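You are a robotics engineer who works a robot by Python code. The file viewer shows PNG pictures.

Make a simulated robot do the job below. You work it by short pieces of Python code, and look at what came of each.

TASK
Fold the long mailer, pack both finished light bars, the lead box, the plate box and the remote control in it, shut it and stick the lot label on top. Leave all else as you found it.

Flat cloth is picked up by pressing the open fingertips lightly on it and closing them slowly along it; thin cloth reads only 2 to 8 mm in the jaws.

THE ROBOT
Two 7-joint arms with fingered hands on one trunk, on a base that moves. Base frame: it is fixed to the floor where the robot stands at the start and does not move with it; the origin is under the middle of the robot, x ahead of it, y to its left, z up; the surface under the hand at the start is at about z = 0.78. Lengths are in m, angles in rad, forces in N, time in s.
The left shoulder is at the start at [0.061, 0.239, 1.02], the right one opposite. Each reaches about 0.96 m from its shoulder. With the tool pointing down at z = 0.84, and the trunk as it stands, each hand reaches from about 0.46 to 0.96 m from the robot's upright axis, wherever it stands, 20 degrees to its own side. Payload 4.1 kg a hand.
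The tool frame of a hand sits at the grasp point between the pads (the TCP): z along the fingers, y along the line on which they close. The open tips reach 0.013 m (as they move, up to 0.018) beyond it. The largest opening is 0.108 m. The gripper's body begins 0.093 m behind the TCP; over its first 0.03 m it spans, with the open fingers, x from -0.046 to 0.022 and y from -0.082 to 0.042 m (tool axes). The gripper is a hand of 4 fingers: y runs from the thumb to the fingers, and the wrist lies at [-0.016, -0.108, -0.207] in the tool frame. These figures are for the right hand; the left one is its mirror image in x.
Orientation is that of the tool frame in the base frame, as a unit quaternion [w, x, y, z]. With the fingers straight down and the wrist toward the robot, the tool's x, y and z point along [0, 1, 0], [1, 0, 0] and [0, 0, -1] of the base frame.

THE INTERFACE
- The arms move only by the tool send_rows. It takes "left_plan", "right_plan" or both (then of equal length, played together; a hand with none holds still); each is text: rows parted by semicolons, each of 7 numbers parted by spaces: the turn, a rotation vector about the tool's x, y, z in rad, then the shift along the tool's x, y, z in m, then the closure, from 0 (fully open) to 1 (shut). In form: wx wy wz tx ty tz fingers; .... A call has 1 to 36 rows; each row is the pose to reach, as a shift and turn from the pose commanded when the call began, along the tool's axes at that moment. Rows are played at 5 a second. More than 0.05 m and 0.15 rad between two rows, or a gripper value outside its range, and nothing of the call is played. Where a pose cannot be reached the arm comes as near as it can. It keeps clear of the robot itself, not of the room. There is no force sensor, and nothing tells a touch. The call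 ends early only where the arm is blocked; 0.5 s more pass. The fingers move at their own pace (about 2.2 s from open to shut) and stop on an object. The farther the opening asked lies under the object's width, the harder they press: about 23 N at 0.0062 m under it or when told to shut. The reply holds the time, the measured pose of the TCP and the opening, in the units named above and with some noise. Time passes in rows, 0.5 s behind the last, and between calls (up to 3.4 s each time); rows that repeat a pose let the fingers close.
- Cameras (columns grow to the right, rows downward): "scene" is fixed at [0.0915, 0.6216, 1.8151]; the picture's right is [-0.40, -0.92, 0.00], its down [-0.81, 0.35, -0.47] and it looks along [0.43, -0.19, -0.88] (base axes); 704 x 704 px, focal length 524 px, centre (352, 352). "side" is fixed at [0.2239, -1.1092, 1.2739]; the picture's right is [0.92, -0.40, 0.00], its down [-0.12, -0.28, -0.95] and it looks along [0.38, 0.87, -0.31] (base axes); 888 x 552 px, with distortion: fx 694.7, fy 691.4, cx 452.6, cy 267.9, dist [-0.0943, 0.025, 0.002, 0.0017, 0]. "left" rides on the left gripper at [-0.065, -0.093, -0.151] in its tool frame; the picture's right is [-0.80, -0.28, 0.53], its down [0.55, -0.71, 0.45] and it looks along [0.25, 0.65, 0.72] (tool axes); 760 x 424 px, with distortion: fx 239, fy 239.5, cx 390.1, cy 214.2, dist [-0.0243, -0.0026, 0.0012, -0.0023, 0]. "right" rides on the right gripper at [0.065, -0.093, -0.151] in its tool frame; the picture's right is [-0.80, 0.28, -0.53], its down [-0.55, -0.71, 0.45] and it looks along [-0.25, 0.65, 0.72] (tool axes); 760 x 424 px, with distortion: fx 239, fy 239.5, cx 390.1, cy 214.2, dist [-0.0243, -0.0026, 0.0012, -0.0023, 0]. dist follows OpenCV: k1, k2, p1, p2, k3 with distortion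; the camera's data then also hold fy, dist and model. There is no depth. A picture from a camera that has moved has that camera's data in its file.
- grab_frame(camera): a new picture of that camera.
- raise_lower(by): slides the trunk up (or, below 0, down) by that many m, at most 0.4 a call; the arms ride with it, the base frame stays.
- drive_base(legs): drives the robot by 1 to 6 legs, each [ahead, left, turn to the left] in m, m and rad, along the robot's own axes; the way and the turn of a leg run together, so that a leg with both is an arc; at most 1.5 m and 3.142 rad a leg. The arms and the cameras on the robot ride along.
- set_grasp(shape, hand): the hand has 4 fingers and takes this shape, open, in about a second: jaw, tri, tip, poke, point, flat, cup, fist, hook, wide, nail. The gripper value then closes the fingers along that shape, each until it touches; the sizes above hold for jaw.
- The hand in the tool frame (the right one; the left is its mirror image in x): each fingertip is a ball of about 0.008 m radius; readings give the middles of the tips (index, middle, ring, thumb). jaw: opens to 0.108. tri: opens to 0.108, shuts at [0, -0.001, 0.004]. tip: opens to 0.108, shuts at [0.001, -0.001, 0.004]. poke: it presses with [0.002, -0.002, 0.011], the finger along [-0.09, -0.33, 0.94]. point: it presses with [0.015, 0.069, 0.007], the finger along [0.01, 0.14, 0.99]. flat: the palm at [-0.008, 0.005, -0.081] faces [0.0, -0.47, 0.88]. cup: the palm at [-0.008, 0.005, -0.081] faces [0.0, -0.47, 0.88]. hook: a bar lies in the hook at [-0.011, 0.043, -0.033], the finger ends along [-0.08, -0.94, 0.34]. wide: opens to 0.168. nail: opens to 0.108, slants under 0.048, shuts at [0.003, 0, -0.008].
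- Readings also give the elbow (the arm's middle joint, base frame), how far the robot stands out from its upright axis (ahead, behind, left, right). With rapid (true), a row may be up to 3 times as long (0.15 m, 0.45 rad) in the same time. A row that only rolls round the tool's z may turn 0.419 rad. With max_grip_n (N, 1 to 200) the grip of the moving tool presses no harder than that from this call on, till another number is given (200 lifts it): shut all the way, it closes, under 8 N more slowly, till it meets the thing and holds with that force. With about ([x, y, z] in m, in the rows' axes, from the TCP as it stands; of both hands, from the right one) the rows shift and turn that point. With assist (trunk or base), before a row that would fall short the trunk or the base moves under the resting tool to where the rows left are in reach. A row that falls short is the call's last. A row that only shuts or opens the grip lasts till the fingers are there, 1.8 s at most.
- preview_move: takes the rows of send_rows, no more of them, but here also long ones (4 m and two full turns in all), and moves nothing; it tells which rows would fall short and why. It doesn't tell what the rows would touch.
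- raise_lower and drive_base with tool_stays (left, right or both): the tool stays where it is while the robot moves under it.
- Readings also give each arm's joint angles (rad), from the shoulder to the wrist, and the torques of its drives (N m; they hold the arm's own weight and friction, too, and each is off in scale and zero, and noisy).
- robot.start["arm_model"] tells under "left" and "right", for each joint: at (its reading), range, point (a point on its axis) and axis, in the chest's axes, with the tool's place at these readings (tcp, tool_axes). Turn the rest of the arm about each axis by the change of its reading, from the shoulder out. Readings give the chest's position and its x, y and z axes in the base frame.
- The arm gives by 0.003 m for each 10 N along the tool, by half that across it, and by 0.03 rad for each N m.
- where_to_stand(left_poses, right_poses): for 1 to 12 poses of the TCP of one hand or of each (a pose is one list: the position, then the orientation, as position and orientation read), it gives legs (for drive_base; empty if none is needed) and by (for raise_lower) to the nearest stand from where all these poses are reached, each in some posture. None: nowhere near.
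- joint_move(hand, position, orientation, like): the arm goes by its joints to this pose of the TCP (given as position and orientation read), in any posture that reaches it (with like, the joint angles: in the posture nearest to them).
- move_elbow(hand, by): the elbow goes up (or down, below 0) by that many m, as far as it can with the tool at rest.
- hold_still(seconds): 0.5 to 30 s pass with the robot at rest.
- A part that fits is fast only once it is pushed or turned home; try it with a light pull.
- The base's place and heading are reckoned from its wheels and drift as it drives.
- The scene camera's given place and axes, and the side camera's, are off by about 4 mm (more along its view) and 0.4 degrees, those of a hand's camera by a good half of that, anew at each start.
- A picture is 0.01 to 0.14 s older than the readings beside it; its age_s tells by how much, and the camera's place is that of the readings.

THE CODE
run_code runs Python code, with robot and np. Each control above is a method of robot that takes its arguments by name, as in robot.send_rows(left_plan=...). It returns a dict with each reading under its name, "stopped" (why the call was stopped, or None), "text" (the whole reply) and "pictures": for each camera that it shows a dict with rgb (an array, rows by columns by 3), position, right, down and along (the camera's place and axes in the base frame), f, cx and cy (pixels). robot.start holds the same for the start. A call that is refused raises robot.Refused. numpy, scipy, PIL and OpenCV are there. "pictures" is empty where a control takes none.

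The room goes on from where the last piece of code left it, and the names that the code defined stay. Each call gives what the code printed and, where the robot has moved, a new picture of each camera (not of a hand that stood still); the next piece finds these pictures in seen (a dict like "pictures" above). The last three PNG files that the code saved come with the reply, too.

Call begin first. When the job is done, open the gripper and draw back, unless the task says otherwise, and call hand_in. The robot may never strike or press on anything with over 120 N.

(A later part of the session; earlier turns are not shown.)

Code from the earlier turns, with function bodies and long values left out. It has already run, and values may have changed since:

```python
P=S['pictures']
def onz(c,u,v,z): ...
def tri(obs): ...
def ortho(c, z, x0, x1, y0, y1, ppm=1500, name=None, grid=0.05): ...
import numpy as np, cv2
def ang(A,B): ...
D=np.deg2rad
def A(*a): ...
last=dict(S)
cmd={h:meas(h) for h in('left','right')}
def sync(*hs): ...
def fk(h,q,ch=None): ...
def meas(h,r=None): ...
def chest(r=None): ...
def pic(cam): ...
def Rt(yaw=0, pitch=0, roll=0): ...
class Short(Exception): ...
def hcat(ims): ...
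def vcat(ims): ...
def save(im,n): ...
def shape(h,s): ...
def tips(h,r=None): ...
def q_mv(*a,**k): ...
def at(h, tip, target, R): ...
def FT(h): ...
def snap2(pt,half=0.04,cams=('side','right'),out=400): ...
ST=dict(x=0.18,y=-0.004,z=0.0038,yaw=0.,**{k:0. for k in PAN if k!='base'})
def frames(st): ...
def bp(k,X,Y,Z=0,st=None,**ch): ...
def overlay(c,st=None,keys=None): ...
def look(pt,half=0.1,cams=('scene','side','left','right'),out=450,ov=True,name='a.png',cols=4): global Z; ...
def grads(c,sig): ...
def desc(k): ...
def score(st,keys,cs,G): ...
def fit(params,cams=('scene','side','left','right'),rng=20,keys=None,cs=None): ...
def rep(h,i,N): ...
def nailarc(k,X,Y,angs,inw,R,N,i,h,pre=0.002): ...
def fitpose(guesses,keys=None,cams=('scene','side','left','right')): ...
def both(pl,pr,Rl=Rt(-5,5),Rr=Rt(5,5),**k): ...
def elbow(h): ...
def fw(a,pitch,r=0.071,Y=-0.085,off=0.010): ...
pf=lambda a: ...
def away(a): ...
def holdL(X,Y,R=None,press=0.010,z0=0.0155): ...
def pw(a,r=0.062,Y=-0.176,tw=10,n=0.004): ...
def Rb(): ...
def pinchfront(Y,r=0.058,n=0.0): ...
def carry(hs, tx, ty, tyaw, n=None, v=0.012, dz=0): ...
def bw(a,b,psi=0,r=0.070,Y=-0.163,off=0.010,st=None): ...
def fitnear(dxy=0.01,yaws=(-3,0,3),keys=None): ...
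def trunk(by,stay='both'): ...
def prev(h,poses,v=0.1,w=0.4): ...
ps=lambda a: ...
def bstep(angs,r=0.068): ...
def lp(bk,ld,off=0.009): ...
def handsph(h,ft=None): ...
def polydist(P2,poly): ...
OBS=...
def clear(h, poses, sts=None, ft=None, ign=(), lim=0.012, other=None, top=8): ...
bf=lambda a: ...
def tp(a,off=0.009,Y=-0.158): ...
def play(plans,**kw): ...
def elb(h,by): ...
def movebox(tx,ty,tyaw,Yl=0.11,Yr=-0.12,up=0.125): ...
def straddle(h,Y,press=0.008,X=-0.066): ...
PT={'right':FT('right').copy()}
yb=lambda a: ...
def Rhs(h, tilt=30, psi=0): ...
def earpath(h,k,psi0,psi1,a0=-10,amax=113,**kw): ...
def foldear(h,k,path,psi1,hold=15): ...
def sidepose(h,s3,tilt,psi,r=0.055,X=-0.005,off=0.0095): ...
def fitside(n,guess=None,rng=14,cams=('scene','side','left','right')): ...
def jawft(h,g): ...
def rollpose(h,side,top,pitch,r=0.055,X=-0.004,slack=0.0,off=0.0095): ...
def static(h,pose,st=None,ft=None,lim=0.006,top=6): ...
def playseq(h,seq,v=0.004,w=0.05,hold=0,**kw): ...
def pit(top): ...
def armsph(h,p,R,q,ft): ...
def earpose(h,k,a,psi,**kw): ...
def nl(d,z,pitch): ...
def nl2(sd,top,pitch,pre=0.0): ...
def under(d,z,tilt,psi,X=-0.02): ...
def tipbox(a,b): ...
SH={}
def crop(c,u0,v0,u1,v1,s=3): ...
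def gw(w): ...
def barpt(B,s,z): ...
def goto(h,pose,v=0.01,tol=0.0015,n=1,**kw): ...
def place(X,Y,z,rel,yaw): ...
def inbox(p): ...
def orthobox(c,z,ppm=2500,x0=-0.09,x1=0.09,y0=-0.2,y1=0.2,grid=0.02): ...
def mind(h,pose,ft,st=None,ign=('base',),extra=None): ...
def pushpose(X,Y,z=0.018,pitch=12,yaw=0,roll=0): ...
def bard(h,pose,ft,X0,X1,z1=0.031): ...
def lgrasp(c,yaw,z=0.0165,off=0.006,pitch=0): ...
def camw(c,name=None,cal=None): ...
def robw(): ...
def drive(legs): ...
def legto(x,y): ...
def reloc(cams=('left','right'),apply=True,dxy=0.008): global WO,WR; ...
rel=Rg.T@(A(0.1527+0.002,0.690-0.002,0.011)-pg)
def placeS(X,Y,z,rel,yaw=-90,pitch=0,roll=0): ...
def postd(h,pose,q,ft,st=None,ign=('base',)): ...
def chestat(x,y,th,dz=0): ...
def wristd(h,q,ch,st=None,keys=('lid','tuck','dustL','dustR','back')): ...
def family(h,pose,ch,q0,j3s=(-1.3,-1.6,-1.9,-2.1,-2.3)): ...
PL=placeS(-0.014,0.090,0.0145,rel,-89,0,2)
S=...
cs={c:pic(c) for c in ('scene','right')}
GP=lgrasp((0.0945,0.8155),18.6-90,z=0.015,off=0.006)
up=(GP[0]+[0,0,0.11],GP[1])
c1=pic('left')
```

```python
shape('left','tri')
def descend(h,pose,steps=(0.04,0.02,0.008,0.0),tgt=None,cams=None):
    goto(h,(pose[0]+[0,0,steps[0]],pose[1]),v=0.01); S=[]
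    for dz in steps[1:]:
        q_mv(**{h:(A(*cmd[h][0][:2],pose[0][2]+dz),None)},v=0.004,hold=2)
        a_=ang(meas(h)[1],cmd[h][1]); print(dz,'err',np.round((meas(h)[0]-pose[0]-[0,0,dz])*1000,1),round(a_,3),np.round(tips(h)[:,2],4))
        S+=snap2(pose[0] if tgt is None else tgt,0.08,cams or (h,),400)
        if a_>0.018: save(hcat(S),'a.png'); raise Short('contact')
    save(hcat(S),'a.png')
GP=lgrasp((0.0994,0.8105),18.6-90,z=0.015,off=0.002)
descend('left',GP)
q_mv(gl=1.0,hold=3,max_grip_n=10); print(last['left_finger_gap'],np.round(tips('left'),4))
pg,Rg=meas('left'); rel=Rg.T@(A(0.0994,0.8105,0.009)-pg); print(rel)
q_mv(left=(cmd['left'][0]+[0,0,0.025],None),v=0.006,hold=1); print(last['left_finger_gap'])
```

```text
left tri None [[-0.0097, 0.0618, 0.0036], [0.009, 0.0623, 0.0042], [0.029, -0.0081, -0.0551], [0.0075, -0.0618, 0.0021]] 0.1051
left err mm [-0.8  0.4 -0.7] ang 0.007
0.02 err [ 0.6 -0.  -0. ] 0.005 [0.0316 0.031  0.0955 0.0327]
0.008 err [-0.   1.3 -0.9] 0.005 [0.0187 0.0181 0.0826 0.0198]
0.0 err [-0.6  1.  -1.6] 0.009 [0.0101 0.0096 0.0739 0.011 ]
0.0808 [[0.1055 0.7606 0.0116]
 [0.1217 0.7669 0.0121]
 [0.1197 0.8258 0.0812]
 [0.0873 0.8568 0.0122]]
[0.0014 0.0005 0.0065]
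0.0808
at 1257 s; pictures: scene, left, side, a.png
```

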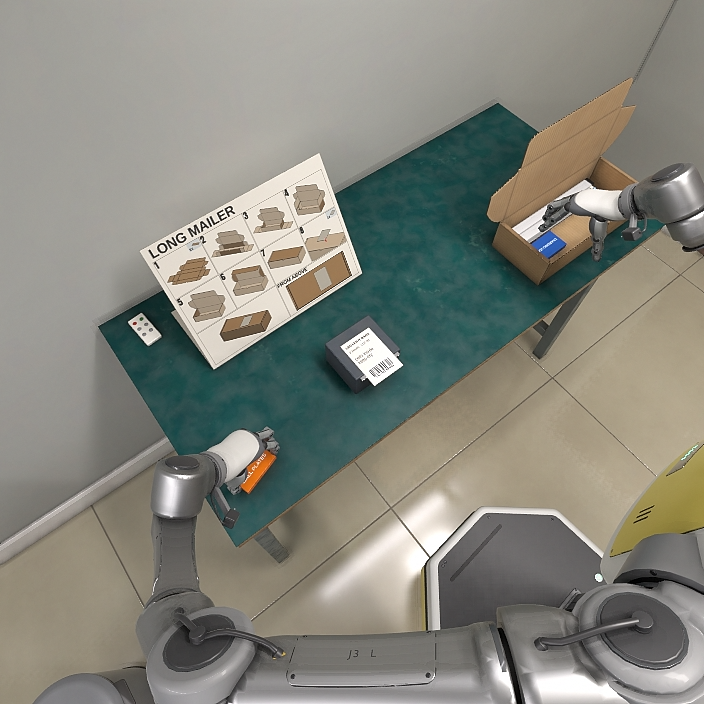

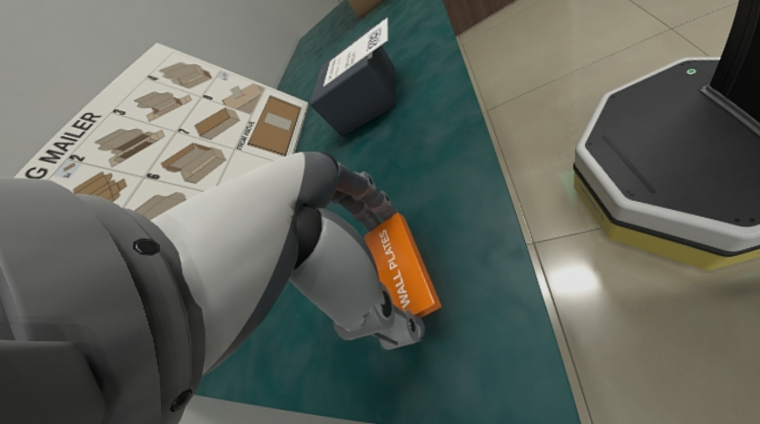

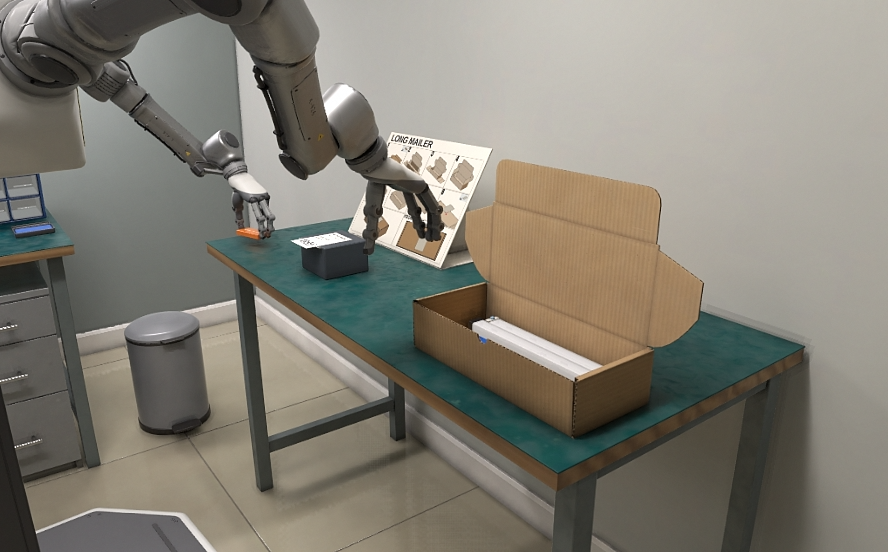

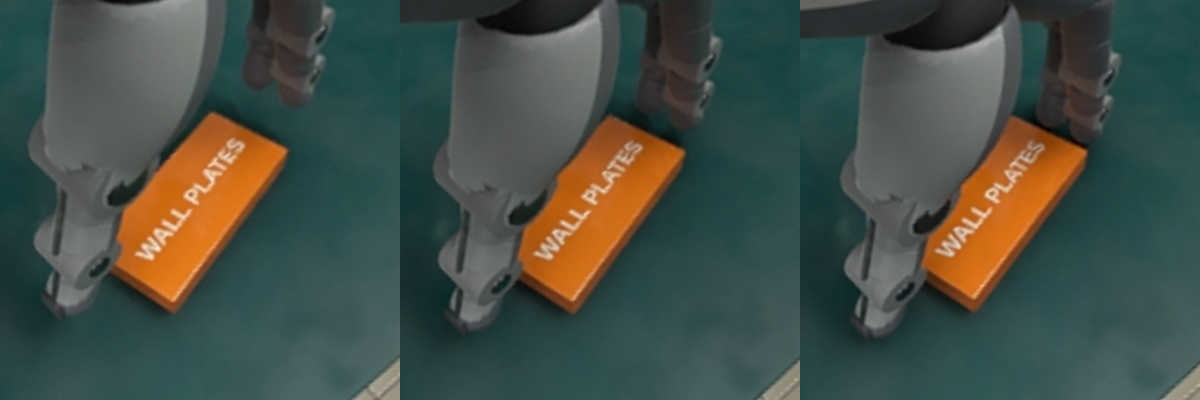

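```python
q_mv(left=[(cmd['left'][0]+[0,0,0.12],None),(A(0.08,0.65,0.17),Rt(-78,0))],v=0.025)
drive([legto(-0.475,-0.08)]); sync(); reloc()
PL=placeS(-0.008,-0.026,0.0125,rel,-89,0,2)
w=[(PL[0]+[-0.025,0.02,0.125],PL[1])]
clear('left',w+[PL],ft=FT('left'),lim=0.03,ign=('table','base'))
q_mv(left=w,v=0.02,w=0.06,hold=1); print(last['left_joint angles'],last['left_finger_gap'],wristd('left',np.array(last['left_joint angles']),None))
reloc(dxy=0.003)
clear('left',[(PL[0]+[0,0,0.09],PL[1]),PL],ft=FT('left'),lim=0.03,ign=('table','base'))
cs={c:pic(c) for c in ('left','right')}
save(vcat([orthobox(cs[c],0.023) for c in cs]),'a.png')
```

```text
drive None [-0.469 -0.066  0.   ] 4.5 [('left', array([-6.9,  6.6, -2.9])), ('right', array([-1.2,  5.5, -0.2]))]
{'x': 0.1412, 'y': -0.1576, 'yaw': -1.3}
shift at box mm -3.8 -4.3 deg -1.05
left margin 0.49 | wrist-lid 16@1; wrist-tuck 17@1; wA-lid 22@1; wA-dustL 25@1; wA-tuck 25@1
[1.578, 0.375, -1.983, 1.309, -0.56, 0.407, 1.981] 0.0796 0.03148739957262446
{'x': 0.1438, 'y': -0.1546, 'yaw': 0.2}
shift at box mm -1.2 -1.3 deg 0.41
left margin 0.52 | wA-tuck 11@0; wA-lid 14@1; wrist-lid 16@1; wrist-tuck 16@1; wA-dustL 19@1
at 1268 s; pictures: scene, right, left, side, a.png
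```

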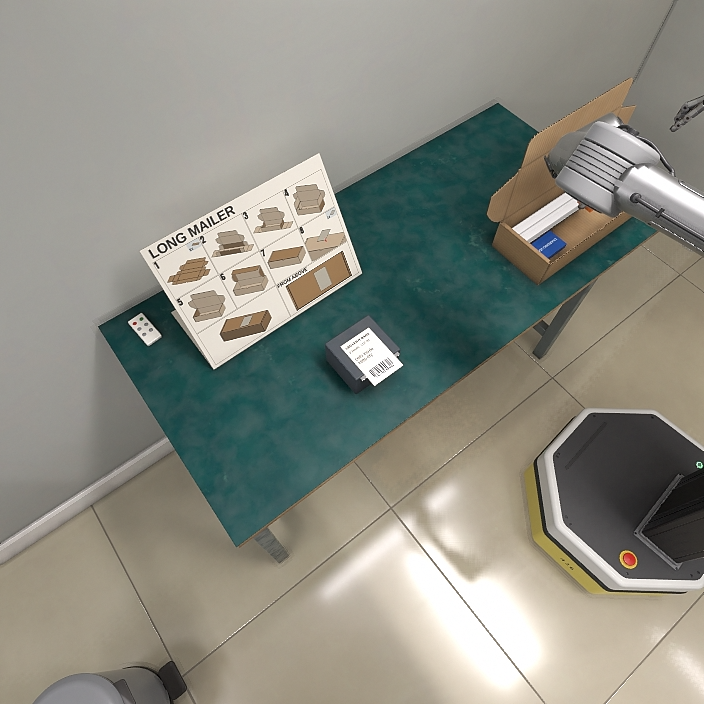

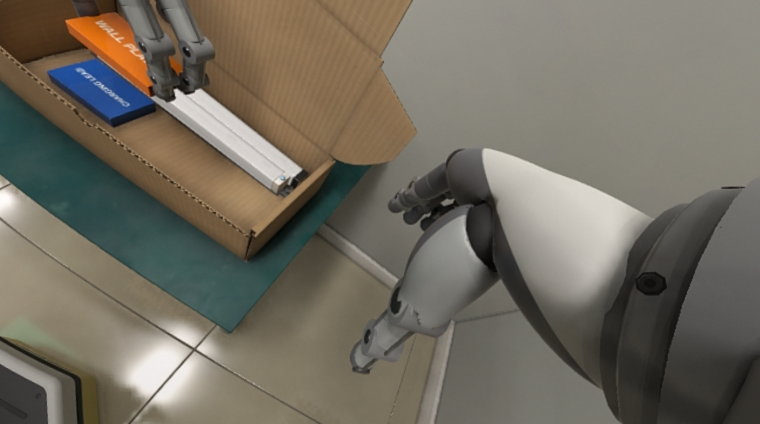

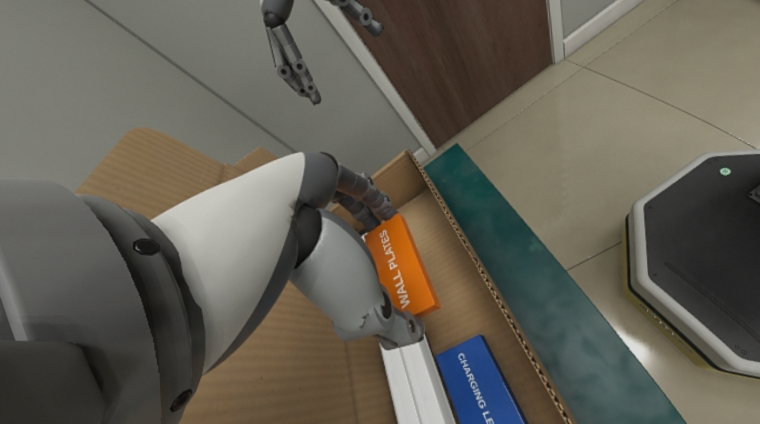

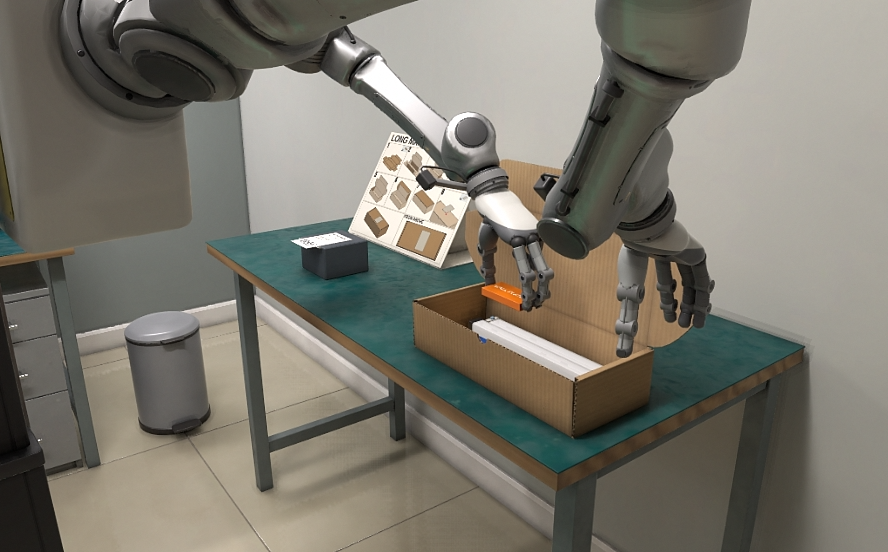

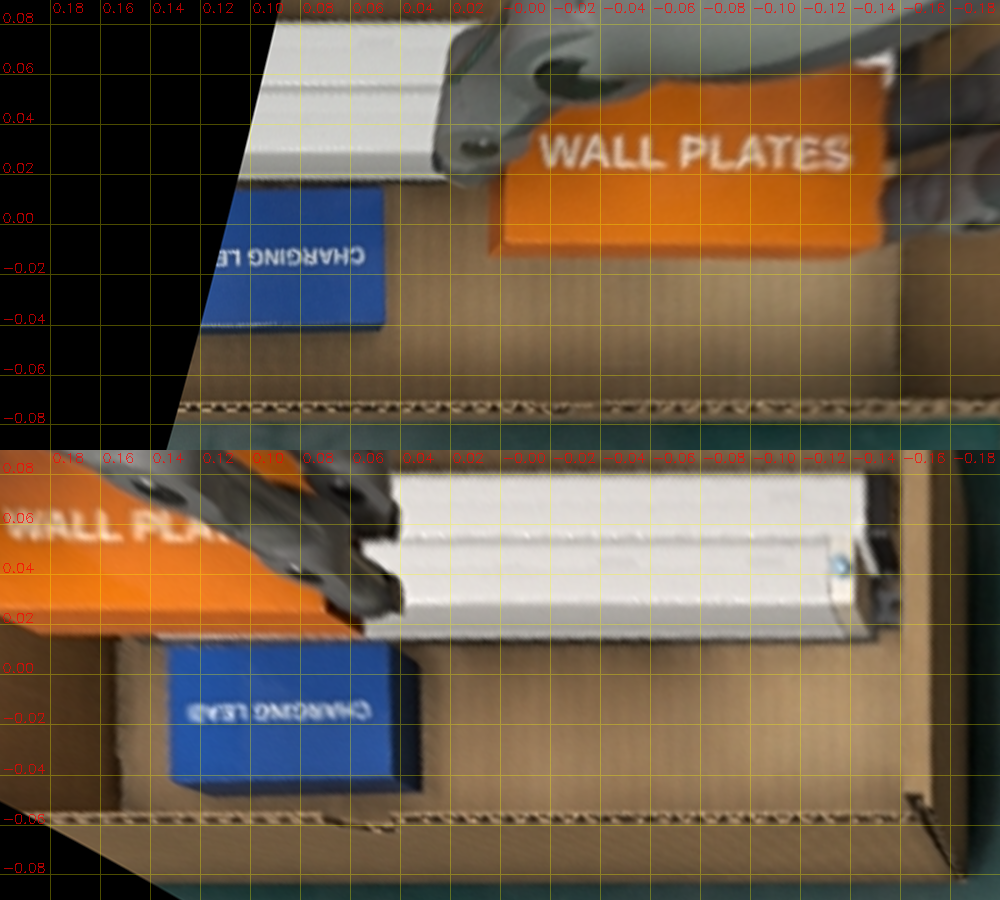

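```python
PL=placeS(-0.012,-0.026,0.0125,rel,-89,0,3)
goto('left',(PL[0]+[0,0,0.09],PL[1]),v=0.01)
S=[]
for dz,v in ((0.04,0.008),(0.012,0.006),(0.0,0.003)):
    q_mv(left=(A(*cmd['left'][0][:2],PL[0][2]+dz),None),v=v,hold=2)
    a_=ang(meas('left')[1],cmd['left'][1]); print(dz,np.round((meas('left')[0]-cmd['left'][0])*1000,1),round(a_,3),round(wristd('left',np.array(last['left_joint angles']),None),3),last['left_finger_gap'])
    S+=snap2(bp('base',-0.01,-0.02,0.02),0.08,('left','right'),400)
    if a_>0.02: break
save(vcat([hcat(S[0::2]),hcat(S[1::2])]),'a.png'); print([inbox(t) for t in tips('left')])
```

```text
left err mm [-2.1 -1.9  0.9] ang 0.004
0.04 [ 0.8 -0.1  1.3] 0.004 0.025 0.0792
0.012 [ 1.3 -1.9 -0.2] 0.004 0.028 0.0786
0.0 [ 1.7 -0.3 -0.5] 0.005 0.029 0.0785
[array([-0.0233, -0.0752,  0.0098]), array([-0.0038, -0.0754,  0.0101]), array([ 0.0096, -0.0232,  0.087 ]), array([-0.0102,  0.0218,  0.0118])]
at 1277 s; pictures: scene, left, side, a.png
```

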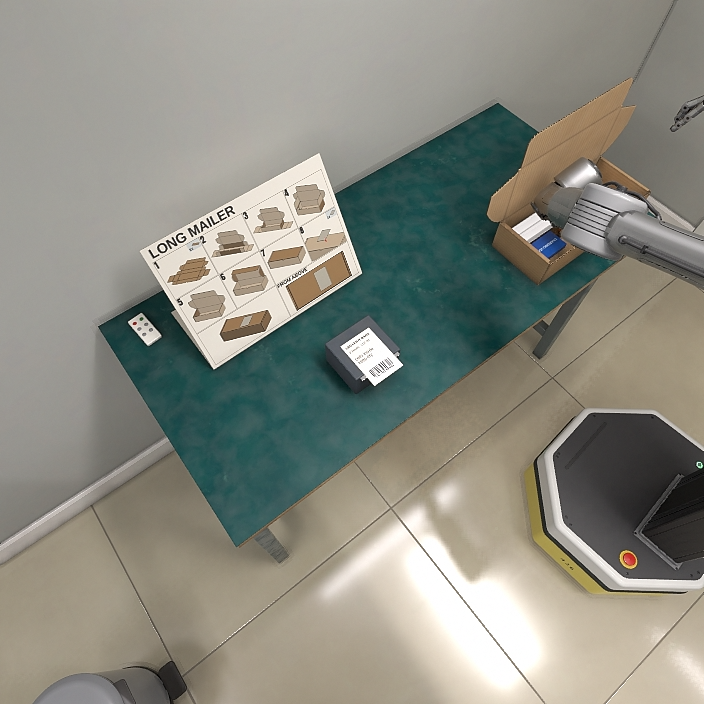

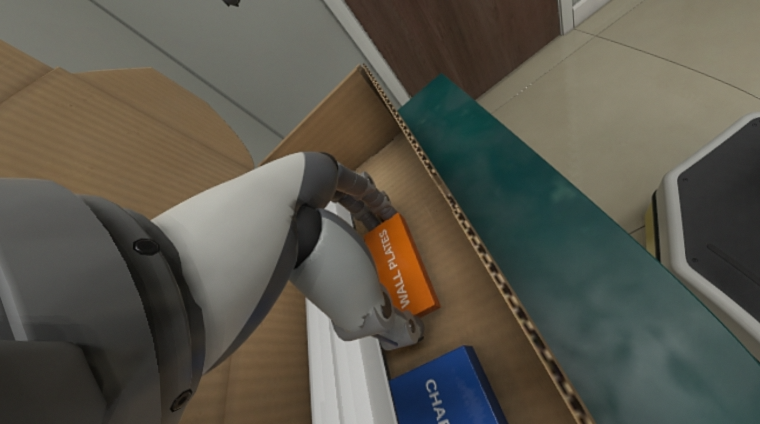

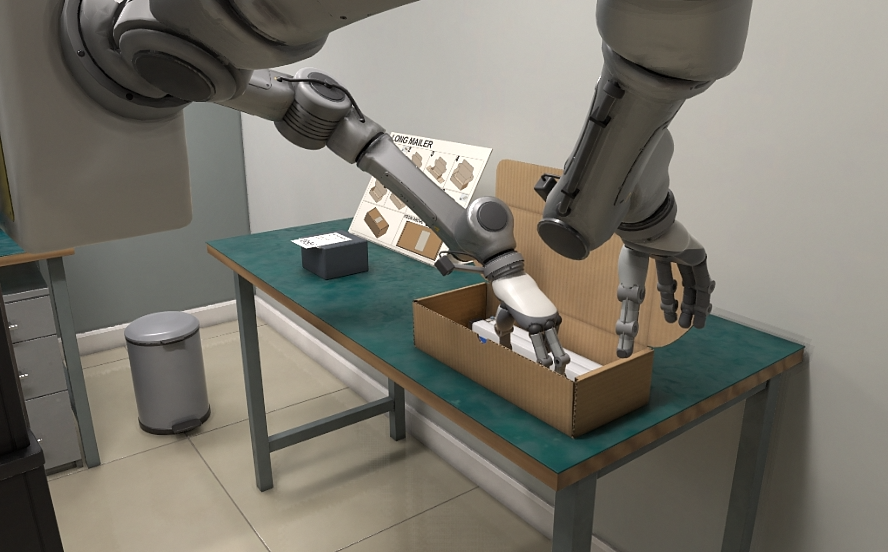

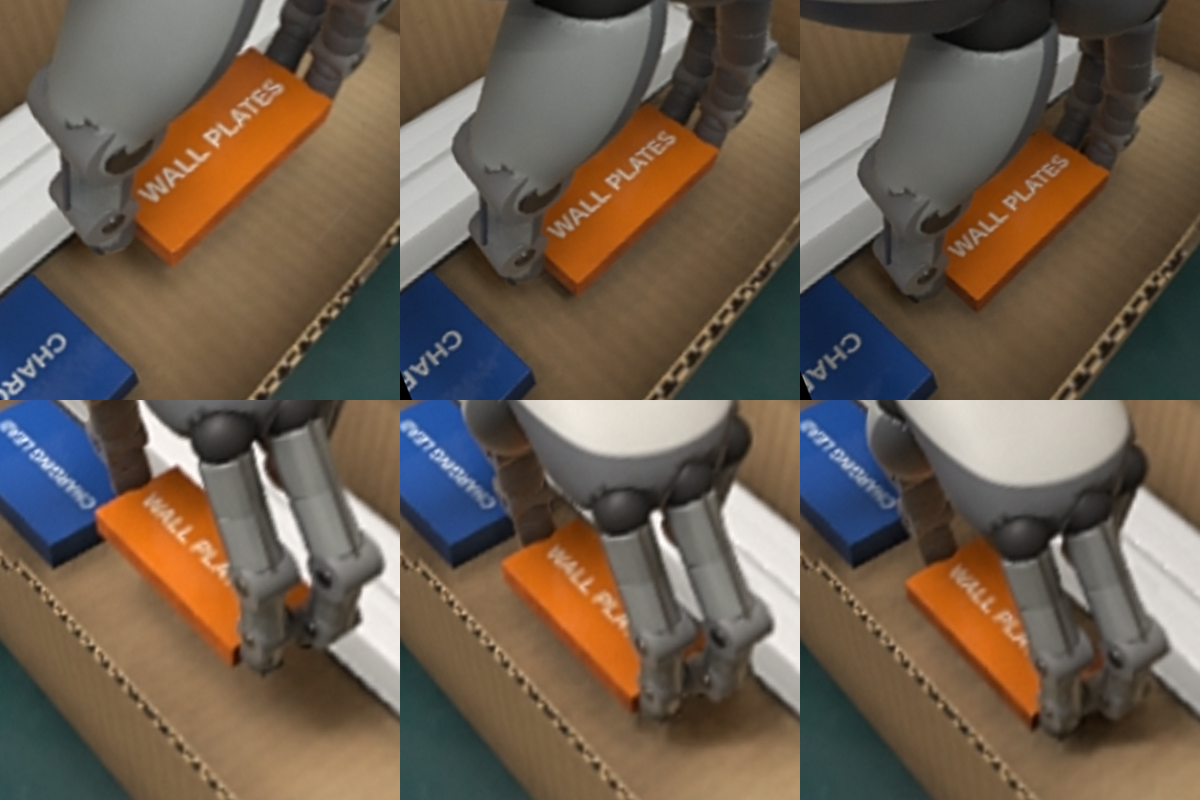

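```python
q_mv(gl=0.06,hold=2); ftm=FT('left')[:2].mean(0); print(FT('left'))
def fpose(X,Y,z,pitch,yaw=-89,roll=2):
    p=bp('base',X,Y); p[2]=z; return at('left',ftm,p,Rt(ST['yaw']+yaw,pitch,roll))
PP=[fpose(-0.0135,-0.085,0.016,-14),fpose(-0.0135,-0.06,0.016,-14),fpose(-0.0135,-0.032,0.016,-14)]
clear('left',PP,ft=FT('left'),lim=0.025,ign=('table','base'))
q_mv(left=(cmd['left'][0]+[0,0,0.003],None))
q_mv(left=PP[0],v=0.004,w=0.04,hold=1); print([inbox(t) for t in tips('left')[[0,1,3]]],wristd('left',np.array(last['left_joint angles']),None),last['left_joint angles'])
S=snap2(bp('base',-0.01,0.0,0.02),0.1,('left','right'),450)
save(hcat(S),'a.png')
```

```text
[[-0.0096  0.059   0.0041]
 [ 0.0094  0.0593  0.0038]
 [ 0.0272 -0.0071 -0.0597]
 [ 0.0075 -0.0587  0.0018]]
left margin 0.38 | wA-lid 5@0; wA-tuck 6@0; wA-dustL 11@2; wrist-tuck 20@1; wrist-lid 23@0
[array([-0.0226, -0.0844,  0.012 ]), array([-0.0036, -0.0846,  0.0129]), array([-0.0072,  0.0293,  0.0433])] 0.006640163279767332 [1.504, 0.031, -2.185, 0.841, -0.529, 0.564, 2.033]
at 1282 s; pictures: scene, left, side, a.png
```

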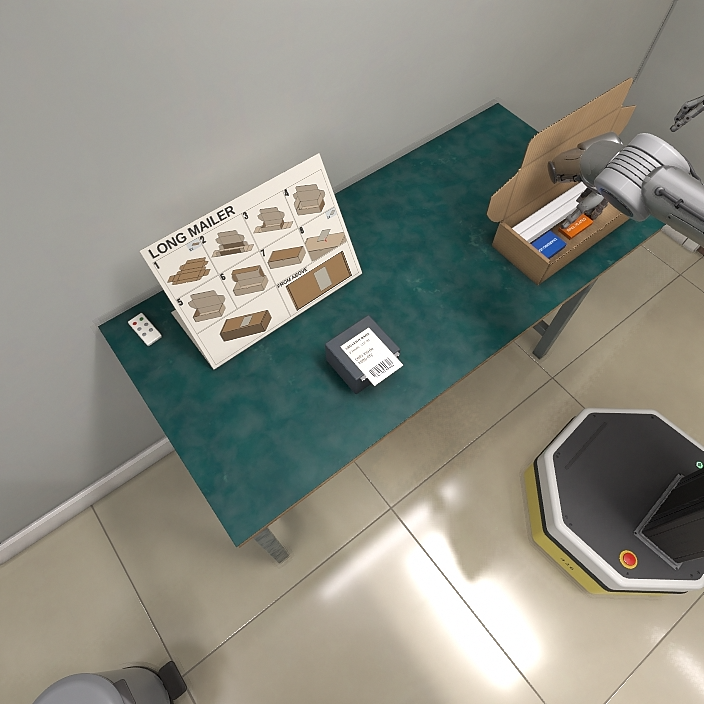

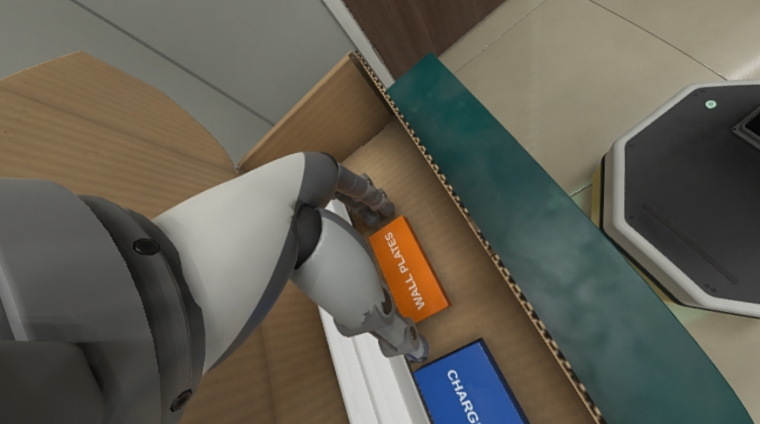

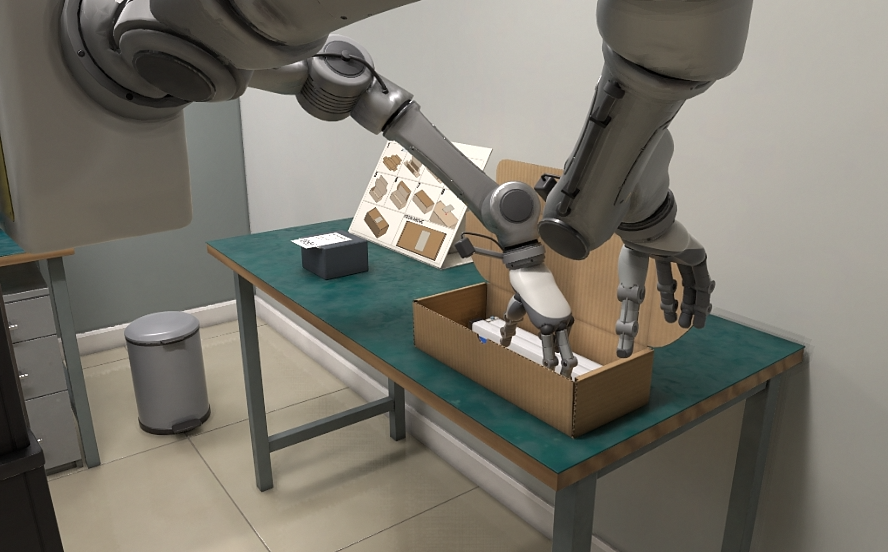

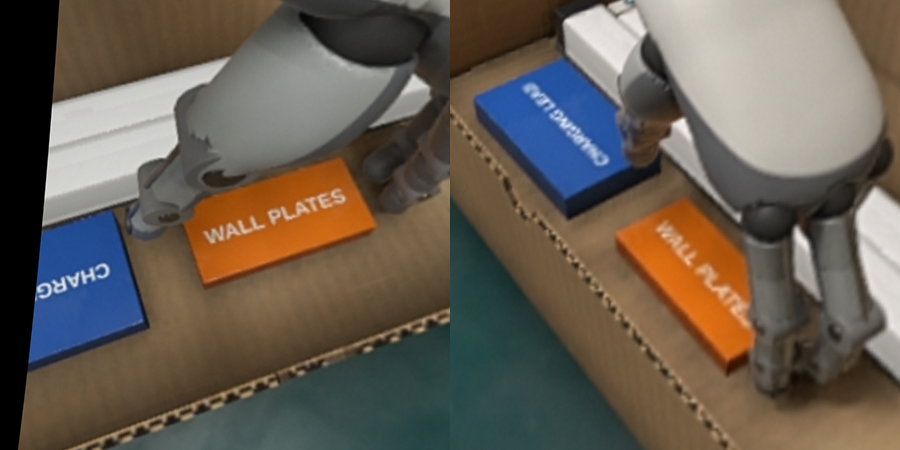

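```python
PP=[fpose(-0.0135,-0.07,0.0158,-12,-88,5),fpose(-0.0135,-0.032,0.0158,-12,-88,5)]
q_mv(left=PP,v=0.004,w=0.04,hold=1); print([inbox(t) for t in tips('left')[[0,1,3]]],wristd('left',np.array(last['left_joint angles']),None))
q_mv(left=[fpose(-0.0135,-0.038,0.018,-12,-88,5),fpose(-0.016,-0.038,0.05,-6,-86,5),fpose(-0.035,-0.02,0.14,0,-80,3),(A(0.06,0.1,0.17),Rt(-60,0))],v=0.015,w=0.06)
cs={c:pic(c) for c in ('left','right')}
save(vcat([orthobox(cs[c],0.021) for c in cs]),'a.png'); print(last['left_joint angles'])
GR=lgrasp((0.532,0.838),5,z=0.0135,off=0.002)
cp,cR=chest(); rp,rt=robw()
for x,y,th,dz in ((-0.42,0.55,-20,0),(-0.42,0.55,-20,-0.1),(-0.40,0.6,-30,-0.05),(-0.38,0.6,-30,-0.05),(-0.40,0.7,-40,-0.05)):
    ch=chestat(x,y,th,dz); print(x,y,th,dz)
    for q in family('left',GR,ch,[1.2,0.5,-1.6,1.0,0.3,-0.5,1.5],(-1.3,-1.7,-2.1)): print('    ',np.round(q,2),np.round(fk('left',q,ch)[2][3],2))
```

```text
[array([-0.0226, -0.032 ,  0.0109]), array([-0.0037, -0.032 ,  0.0128]), array([-0.0097,  0.0828,  0.0393])] 0.02018988235134621
[1.672, 0.99, -2.278, 1.897, -0.593, 0.021, 2.157]
-0.42 0.55 -20 0
-0.42 0.55 -20 -0.1
     [ 1.04  0.89 -1.34  0.69  1.25 -0.61  0.68] [0.09 0.85 0.32]
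     [ 1.16  0.9  -1.73  0.71  1.51 -0.48  0.75] [0.1  0.85 0.35]
     [ 1.28  0.86 -2.11  0.69  1.86 -0.37  0.69] [0.11 0.82 0.37]
-0.4 0.6 -30 -0.05
     [ 0.8   1.13 -1.32  1.02  0.94 -0.56  1.15] [0.12 0.92 0.36]
     [ 0.99  1.15 -1.75  1.03  1.01 -0.4   1.36] [0.14 0.91 0.4 ]
     [ 1.14  1.13 -2.13  1.03  1.01 -0.25  1.6 ] [0.15 0.89 0.42]
-0.38 0.6 -30 -0.05
     [ 0.78  1.19 -1.35  1.14  0.84 -0.57  1.28] [0.13 0.95 0.37]
     [ 0.96  1.21 -1.72  1.15  0.86 -0.43  1.49] [0.15 0.93 0.41]
     [ 1.12  1.19 -2.08  1.14  0.81 -0.29  1.75] [0.16 0.91 0.43]
-0.4 0.7 -40 -0.05
     [ 0.71  1.27 -1.34  1.2   0.79 -0.61  1.47] [0.16 0.98 0.38]
     [ 0.89  1.29 -1.68  1.2   0.81 -0.5   1.65] [0.17 0.97 0.41]
     [ 1.08  1.27 -2.05  1.19  0.77 -0.37  1.88] [0.18 0.94 0.44]
at 1290 s; pictures: scene, left, side, a.png
```

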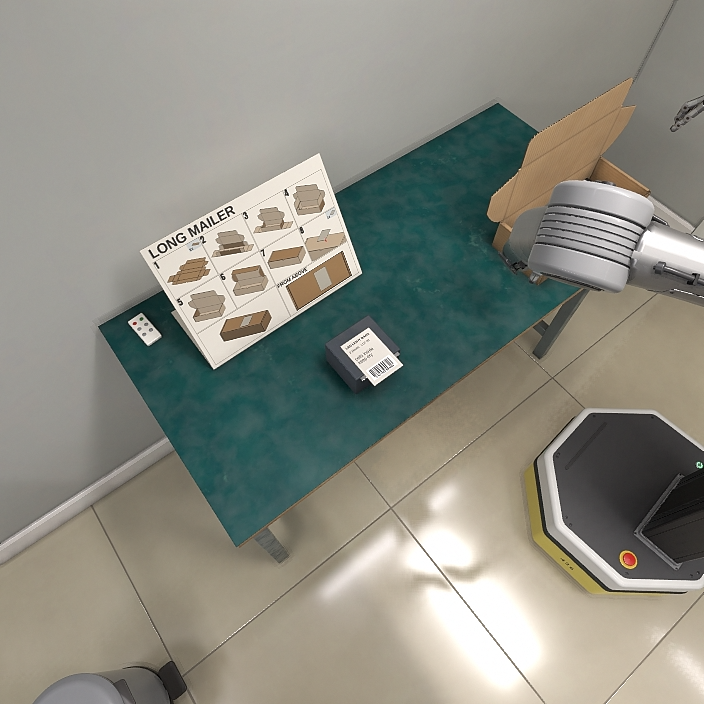

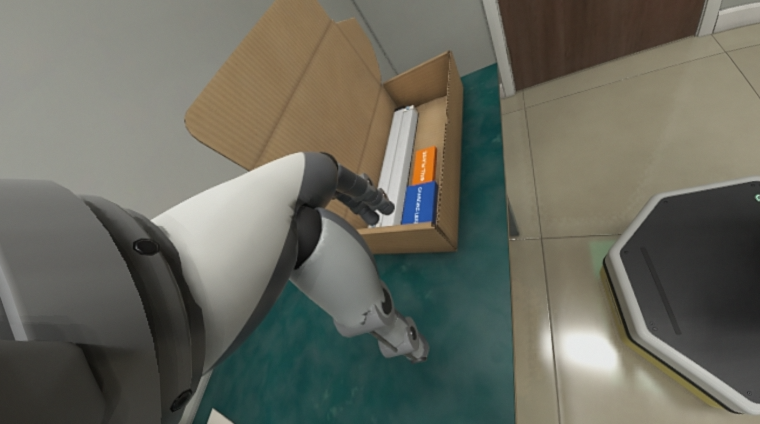

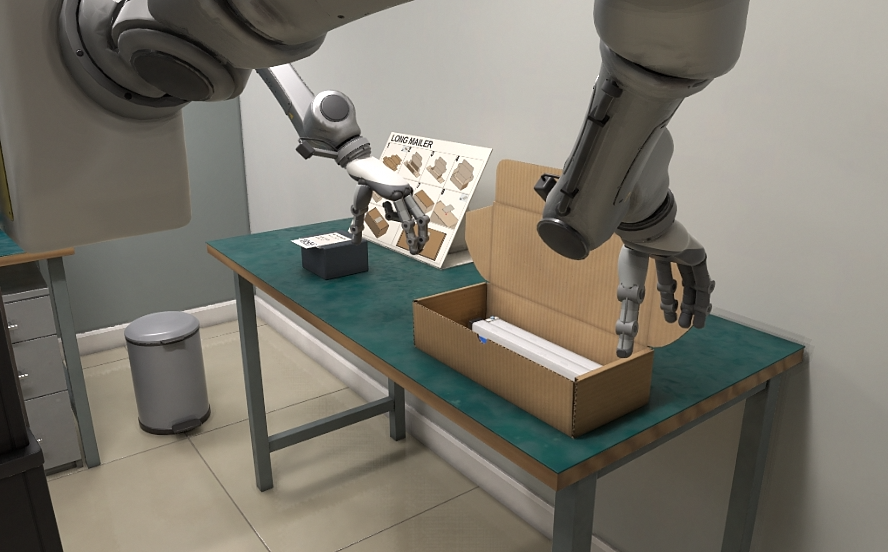

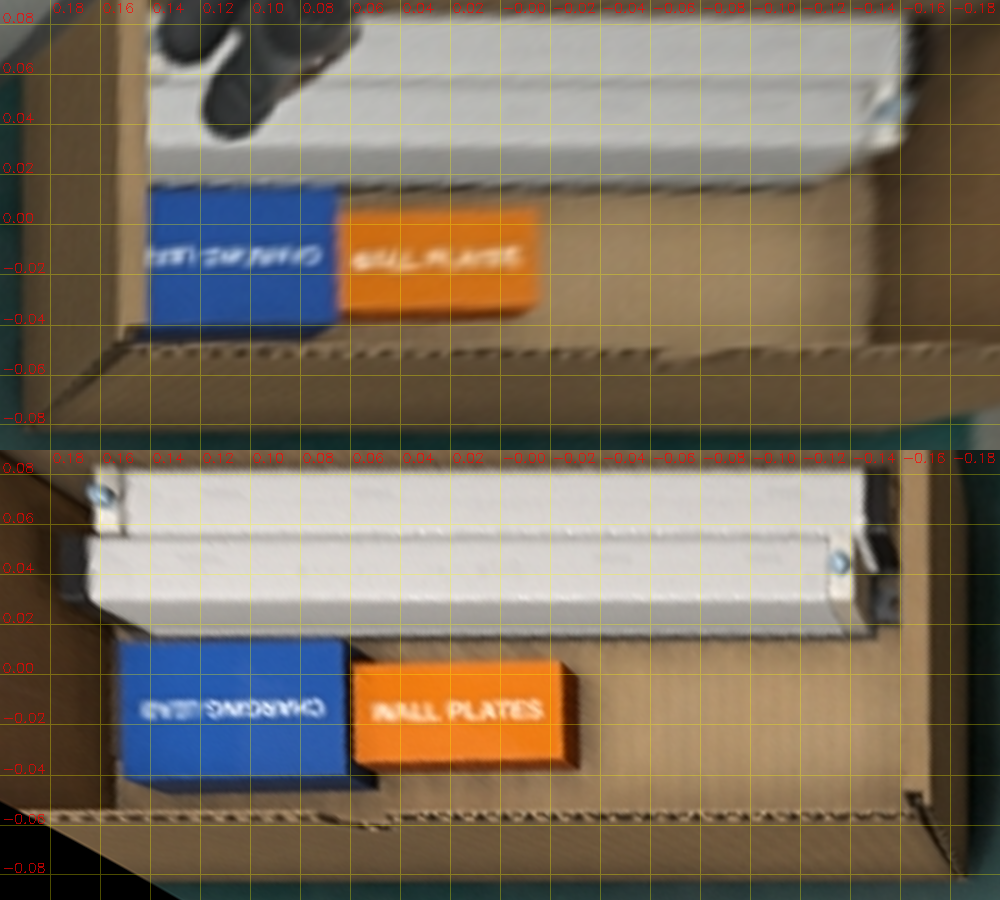

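```python
sc=pic('scene'); sd=camw(P['side'],'side') if False else pic('side')
save(hcat([crop(sc,90,230,240,380,6),crop(sd,335,115,505,275,5)]),'a.png')
```

```text
at 1290 s; pictures: a.png
```

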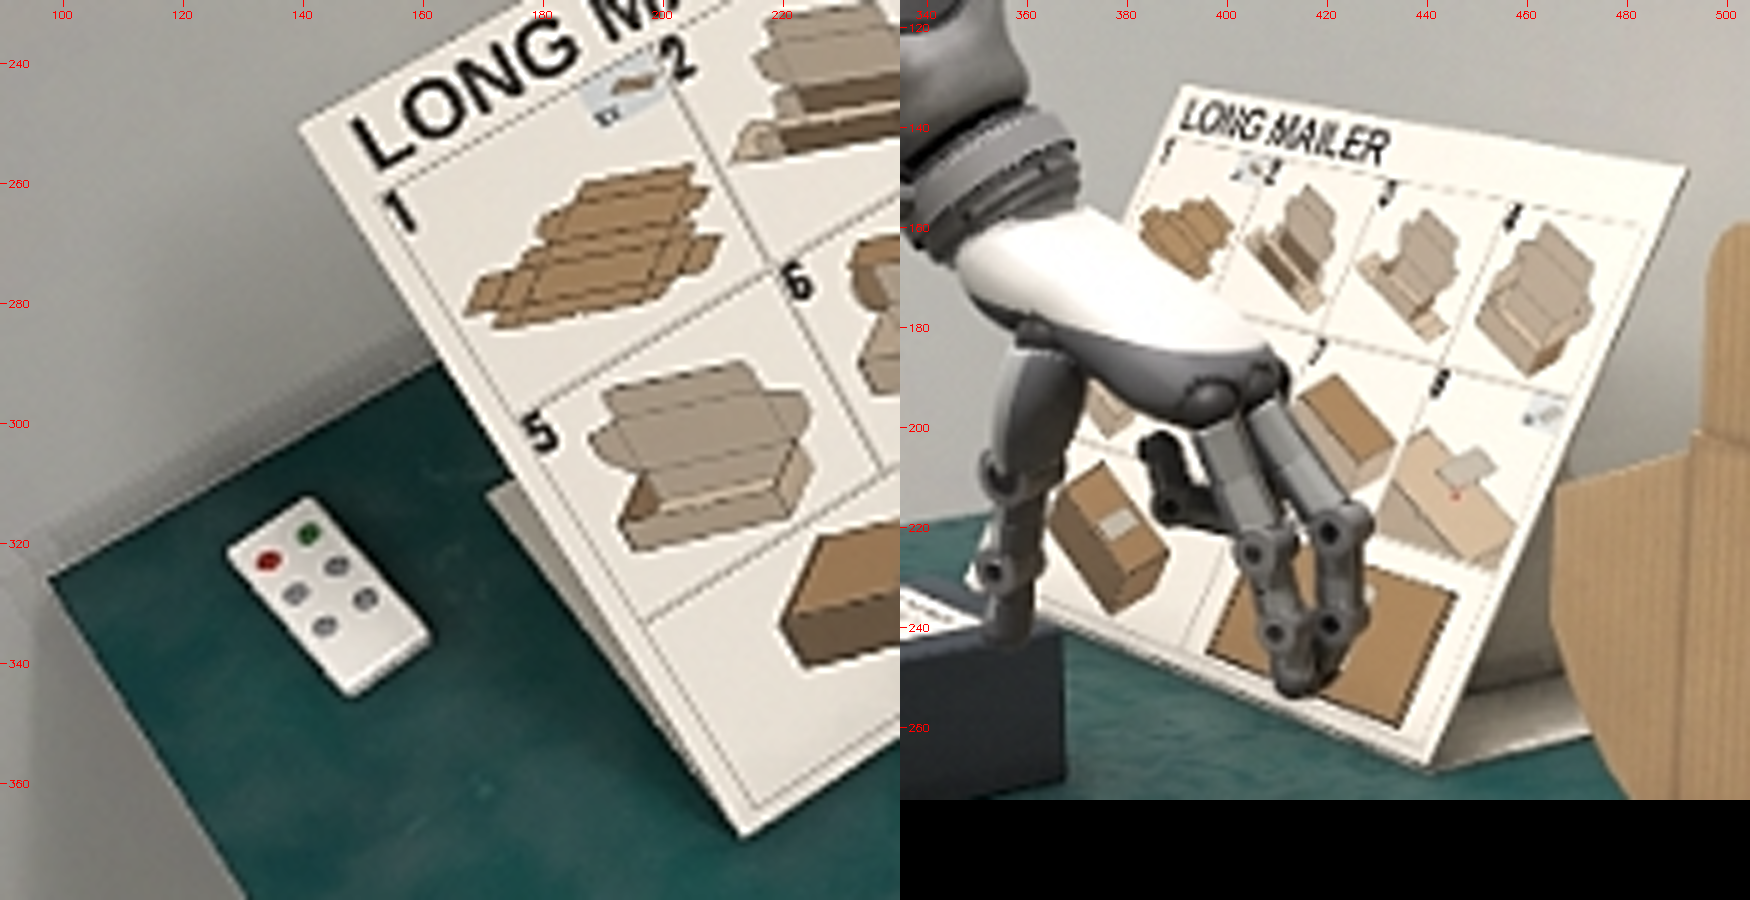

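```python
print('TL',tri([(sc,139.2,250.8),(sd,390.9,131.5)]))
print('TR',tri([(sc,320,153),(sd,492.2,147.5)]))
print('BL',onz(sc,213.5,368.5,0.004),'foot back',onz(sc,170.3,311.5,0.005),'BR',tri([(sc,362,272),(sd,440.5,267.5)]))
print('table corner',onz(sc,97.5,325.5,0.002),onz(sc,236,546,0.002))
n,c,r=armsph('left',np.zeros(3),np.eye(3),None,jawft('left',0))
for a,b,d in zip(n,c,r): print(a,np.round(b,3),round(d,3),end=' | ')
```

```text
TL (array([0.4952, 0.7661, 0.2665]), [np.float64(2.8916703817152483e-05), np.float64(2.8916703817070833e-05)])
TR (array([0.5009, 0.3447, 0.2674]), [np.float64(0.0016025458865134479), np.float64(0.0016025458865133843)])
BL [0.3488 0.7633 0.004 ] foot back [0.5394 0.7669 0.005 ] BR (array([0.3532, 0.3433, 0.0073]), [np.float64(0.00030010265356942775), np.float64(0.0003001026535693569)])
table corner [0.6105 0.9182 0.002 ] [0.0019 0.92   0.002 ]
index [-0.013  0.036 -0.083] 0.01 | index [-0.012  0.049 -0.062] 0.01 | index [-0.011  0.062 -0.041] 0.009 | index [-0.01   0.063 -0.028] 0.009 | index [-0.009  0.063 -0.015] 0.009 | index [-0.009  0.062 -0.006] 0.009 | index_tip [-0.008  0.061  0.004] 0.008 | middle [ 0.012  0.037 -0.087] 0.01 | middle [ 0.011  0.047 -0.064] 0.01 | middle [ 0.011  0.057 -0.042] 0.009 | middle [ 0.011  0.059 -0.028] 0.009 | middle [ 0.01   0.061 -0.015] 0.009 | middle [ 0.01   0.061 -0.006] 0.009 | middle_tip [0.01  0.062 0.004] 0.008 | ring [ 0.036  0.031 -0.087] 0.01 | ring [ 0.034  0.044 -0.066] 0.01 | ring [ 0.032  0.057 -0.045] 0.009 | ring [ 0.03   0.059 -0.032] 0.009 | ring [ 0.029  0.061 -0.019] 0.009 | ring [ 0.028  0.062 -0.01 ] 0.009 | ring_tip [0.028 0.062 0.   ] 0.008 | thumbbase [-0.006 -0.04  -0.098] 0.014 | thumbbase [-0.003 -0.049 -0.075] 0.019 | thumb [ 0.001 -0.061 -0.048] 0.013 | thumb [ 0.003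 -0.064 -0.033] 0.01 | thumb [ 0.005 -0.067 -0.019] 0.01 | thumb_tip [ 0.007 -0.061  0.002] 0.008 | palm [-0.006  0.025 -0.091] 0.014 | palm [ 0.013  0.025 -0.091] 0.014 | palm [ 0.032  0.025 -0.091] 0.014 | palm [-0.006  0.    -0.104] 0.017 | palm [ 0.013  0.    -0.104] 0.017 | palm [ 0.032  0.    -0.104] 0.017 | palm [-0.006 -0.025 -0.118] 0.019 | palm [ 0.013 -0.025 -0.118] 0.019 | palm [ 0.032 -0.025 -0.118] 0.019 | palm [-0.006 -0.048 -0.135] 0.02 | palm [ 0.013 -0.048 -0.135] 0.02 | palm [ 0.032 -0.048 -0.135] 0.02 | flange [ 0.016 -0.072 -0.159] 0.042 | wrist [ 0.016 -0.108 -0.207] 0.068 | cam [-0.065 -0.096 -0.155] 0.022 |
at 1290 s; pictures: none, as the robot has not moved
```

```python
OBS.pop('guide',None)
for k in range(10): OBS['g%d'%k]=(A(0.349+0.0147*k,0.342,0.0267*k),A(0.349+0.0147*(k+1)+0.005,0.767,0.0267*(k+1)))
OBS['gfoot']=(A(0.349,0.342,0),A(0.541,0.767,0.007))
GR=lgrasp((0.528,0.852),-28,z=0.0135,off=0.002)
PK=at('left',PT['left'][0],A(0.50,0.802,0.0115),Rt(-40,10))
print(static('left',PK,None,PT['left'],lim=0.04,top=10))
for x,y,th,dz in ((-0.39,0.6,-30,-0.05),(-0.38,0.65,-30,-0.05),(-0.36,0.65,-30,-0.05),(-0.36,0.7,-30,-0.08)):
    ch=chestat(x,y,th,dz); print(x,y,th,dz)
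    for G in (PK,GR):
        for q in family('left',G,ch,[1.0,1.0,-1.6,1.0,0.0,0.5,1.2],(-1.5,-2.0)): print('    ',np.round(q,2),np.round(fk('left',q,ch)[2][3],2))
drive([legto(-0.475,0.65),[0,0,D(-34.5)]]); sync()
```

```text
index_tip-table 1; index-table 9; index-gfoot 25; index_tip-gfoot 27; thumb-table 31; middle-table 33; ring-table 33
-0.39 0.6 -30 -0.05
     [ 0.73  1.22 -1.51  0.93  0.2   0.33  1.42] [0.11 0.96 0.37]
     [ 0.91  1.24 -1.83  1.06  0.8   0.29  0.99] [0.13 0.95 0.4 ]
     [ 0.81  1.11 -1.57  0.54 -0.29  0.51  2.07] [0.13 0.92 0.35]
     [ 0.97  1.14 -2.04  0.7   0.3   0.41  1.79] [0.14 0.92 0.39]
-0.38 0.65 -30 -0.05
     [ 0.76  1.21 -1.5   1.06  0.18  0.19  1.45] [0.13 1.01 0.37]
     [ 0.84  1.23 -1.63  1.16  0.63  0.13  1.06] [0.14 1.   0.39]
     [ 0.89  1.15 -1.67  0.73 -0.36  0.37  2.21] [0.15 0.97 0.38]
     [ 1.04  1.16 -2.05  0.88  0.25  0.26  1.84] [0.16 0.96 0.41]
-0.36 0.65 -30 -0.05
     [ 0.71  1.26 -1.44  1.18  0.2   0.12  1.39] [0.14 1.02 0.38]
     [ 0.74  1.27 -1.49  1.25  0.5   0.07  1.12] [0.14 1.02 0.39]
     [ 0.93  1.22 -1.78  0.91 -0.24  0.26  2.16] [0.16 0.99 0.4 ]
     [ 1.05  1.22 -2.03  1.04  0.33  0.16  1.73] [0.17 0.98 0.42]
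-0.36 0.7 -30 -0.08
     [ 0.85  1.27 -1.56  1.27  0.13  0.03  1.54] [0.15 1.06 0.37]
     [ 0.86  1.27 -1.56  1.29  0.23  0.01  1.44] [0.15 1.06 0.37]
     [ 1.14  1.22 -2.03  1.03 -0.19  0.18  2.26] [0.18 1.02 0.41]
     [ 1.21  1.21 -2.16  1.13  0.23  0.1   1.9 ] [0.19 1.01 0.43]
drive None [-0.49   0.645  0.   ] -28.1 [('left', array([ 2. , -3.3,  1.3])), ('right', array([ 2.2, -2.8,  1.1]))]
at 1296 s; pictures: scene, right, left, side
```

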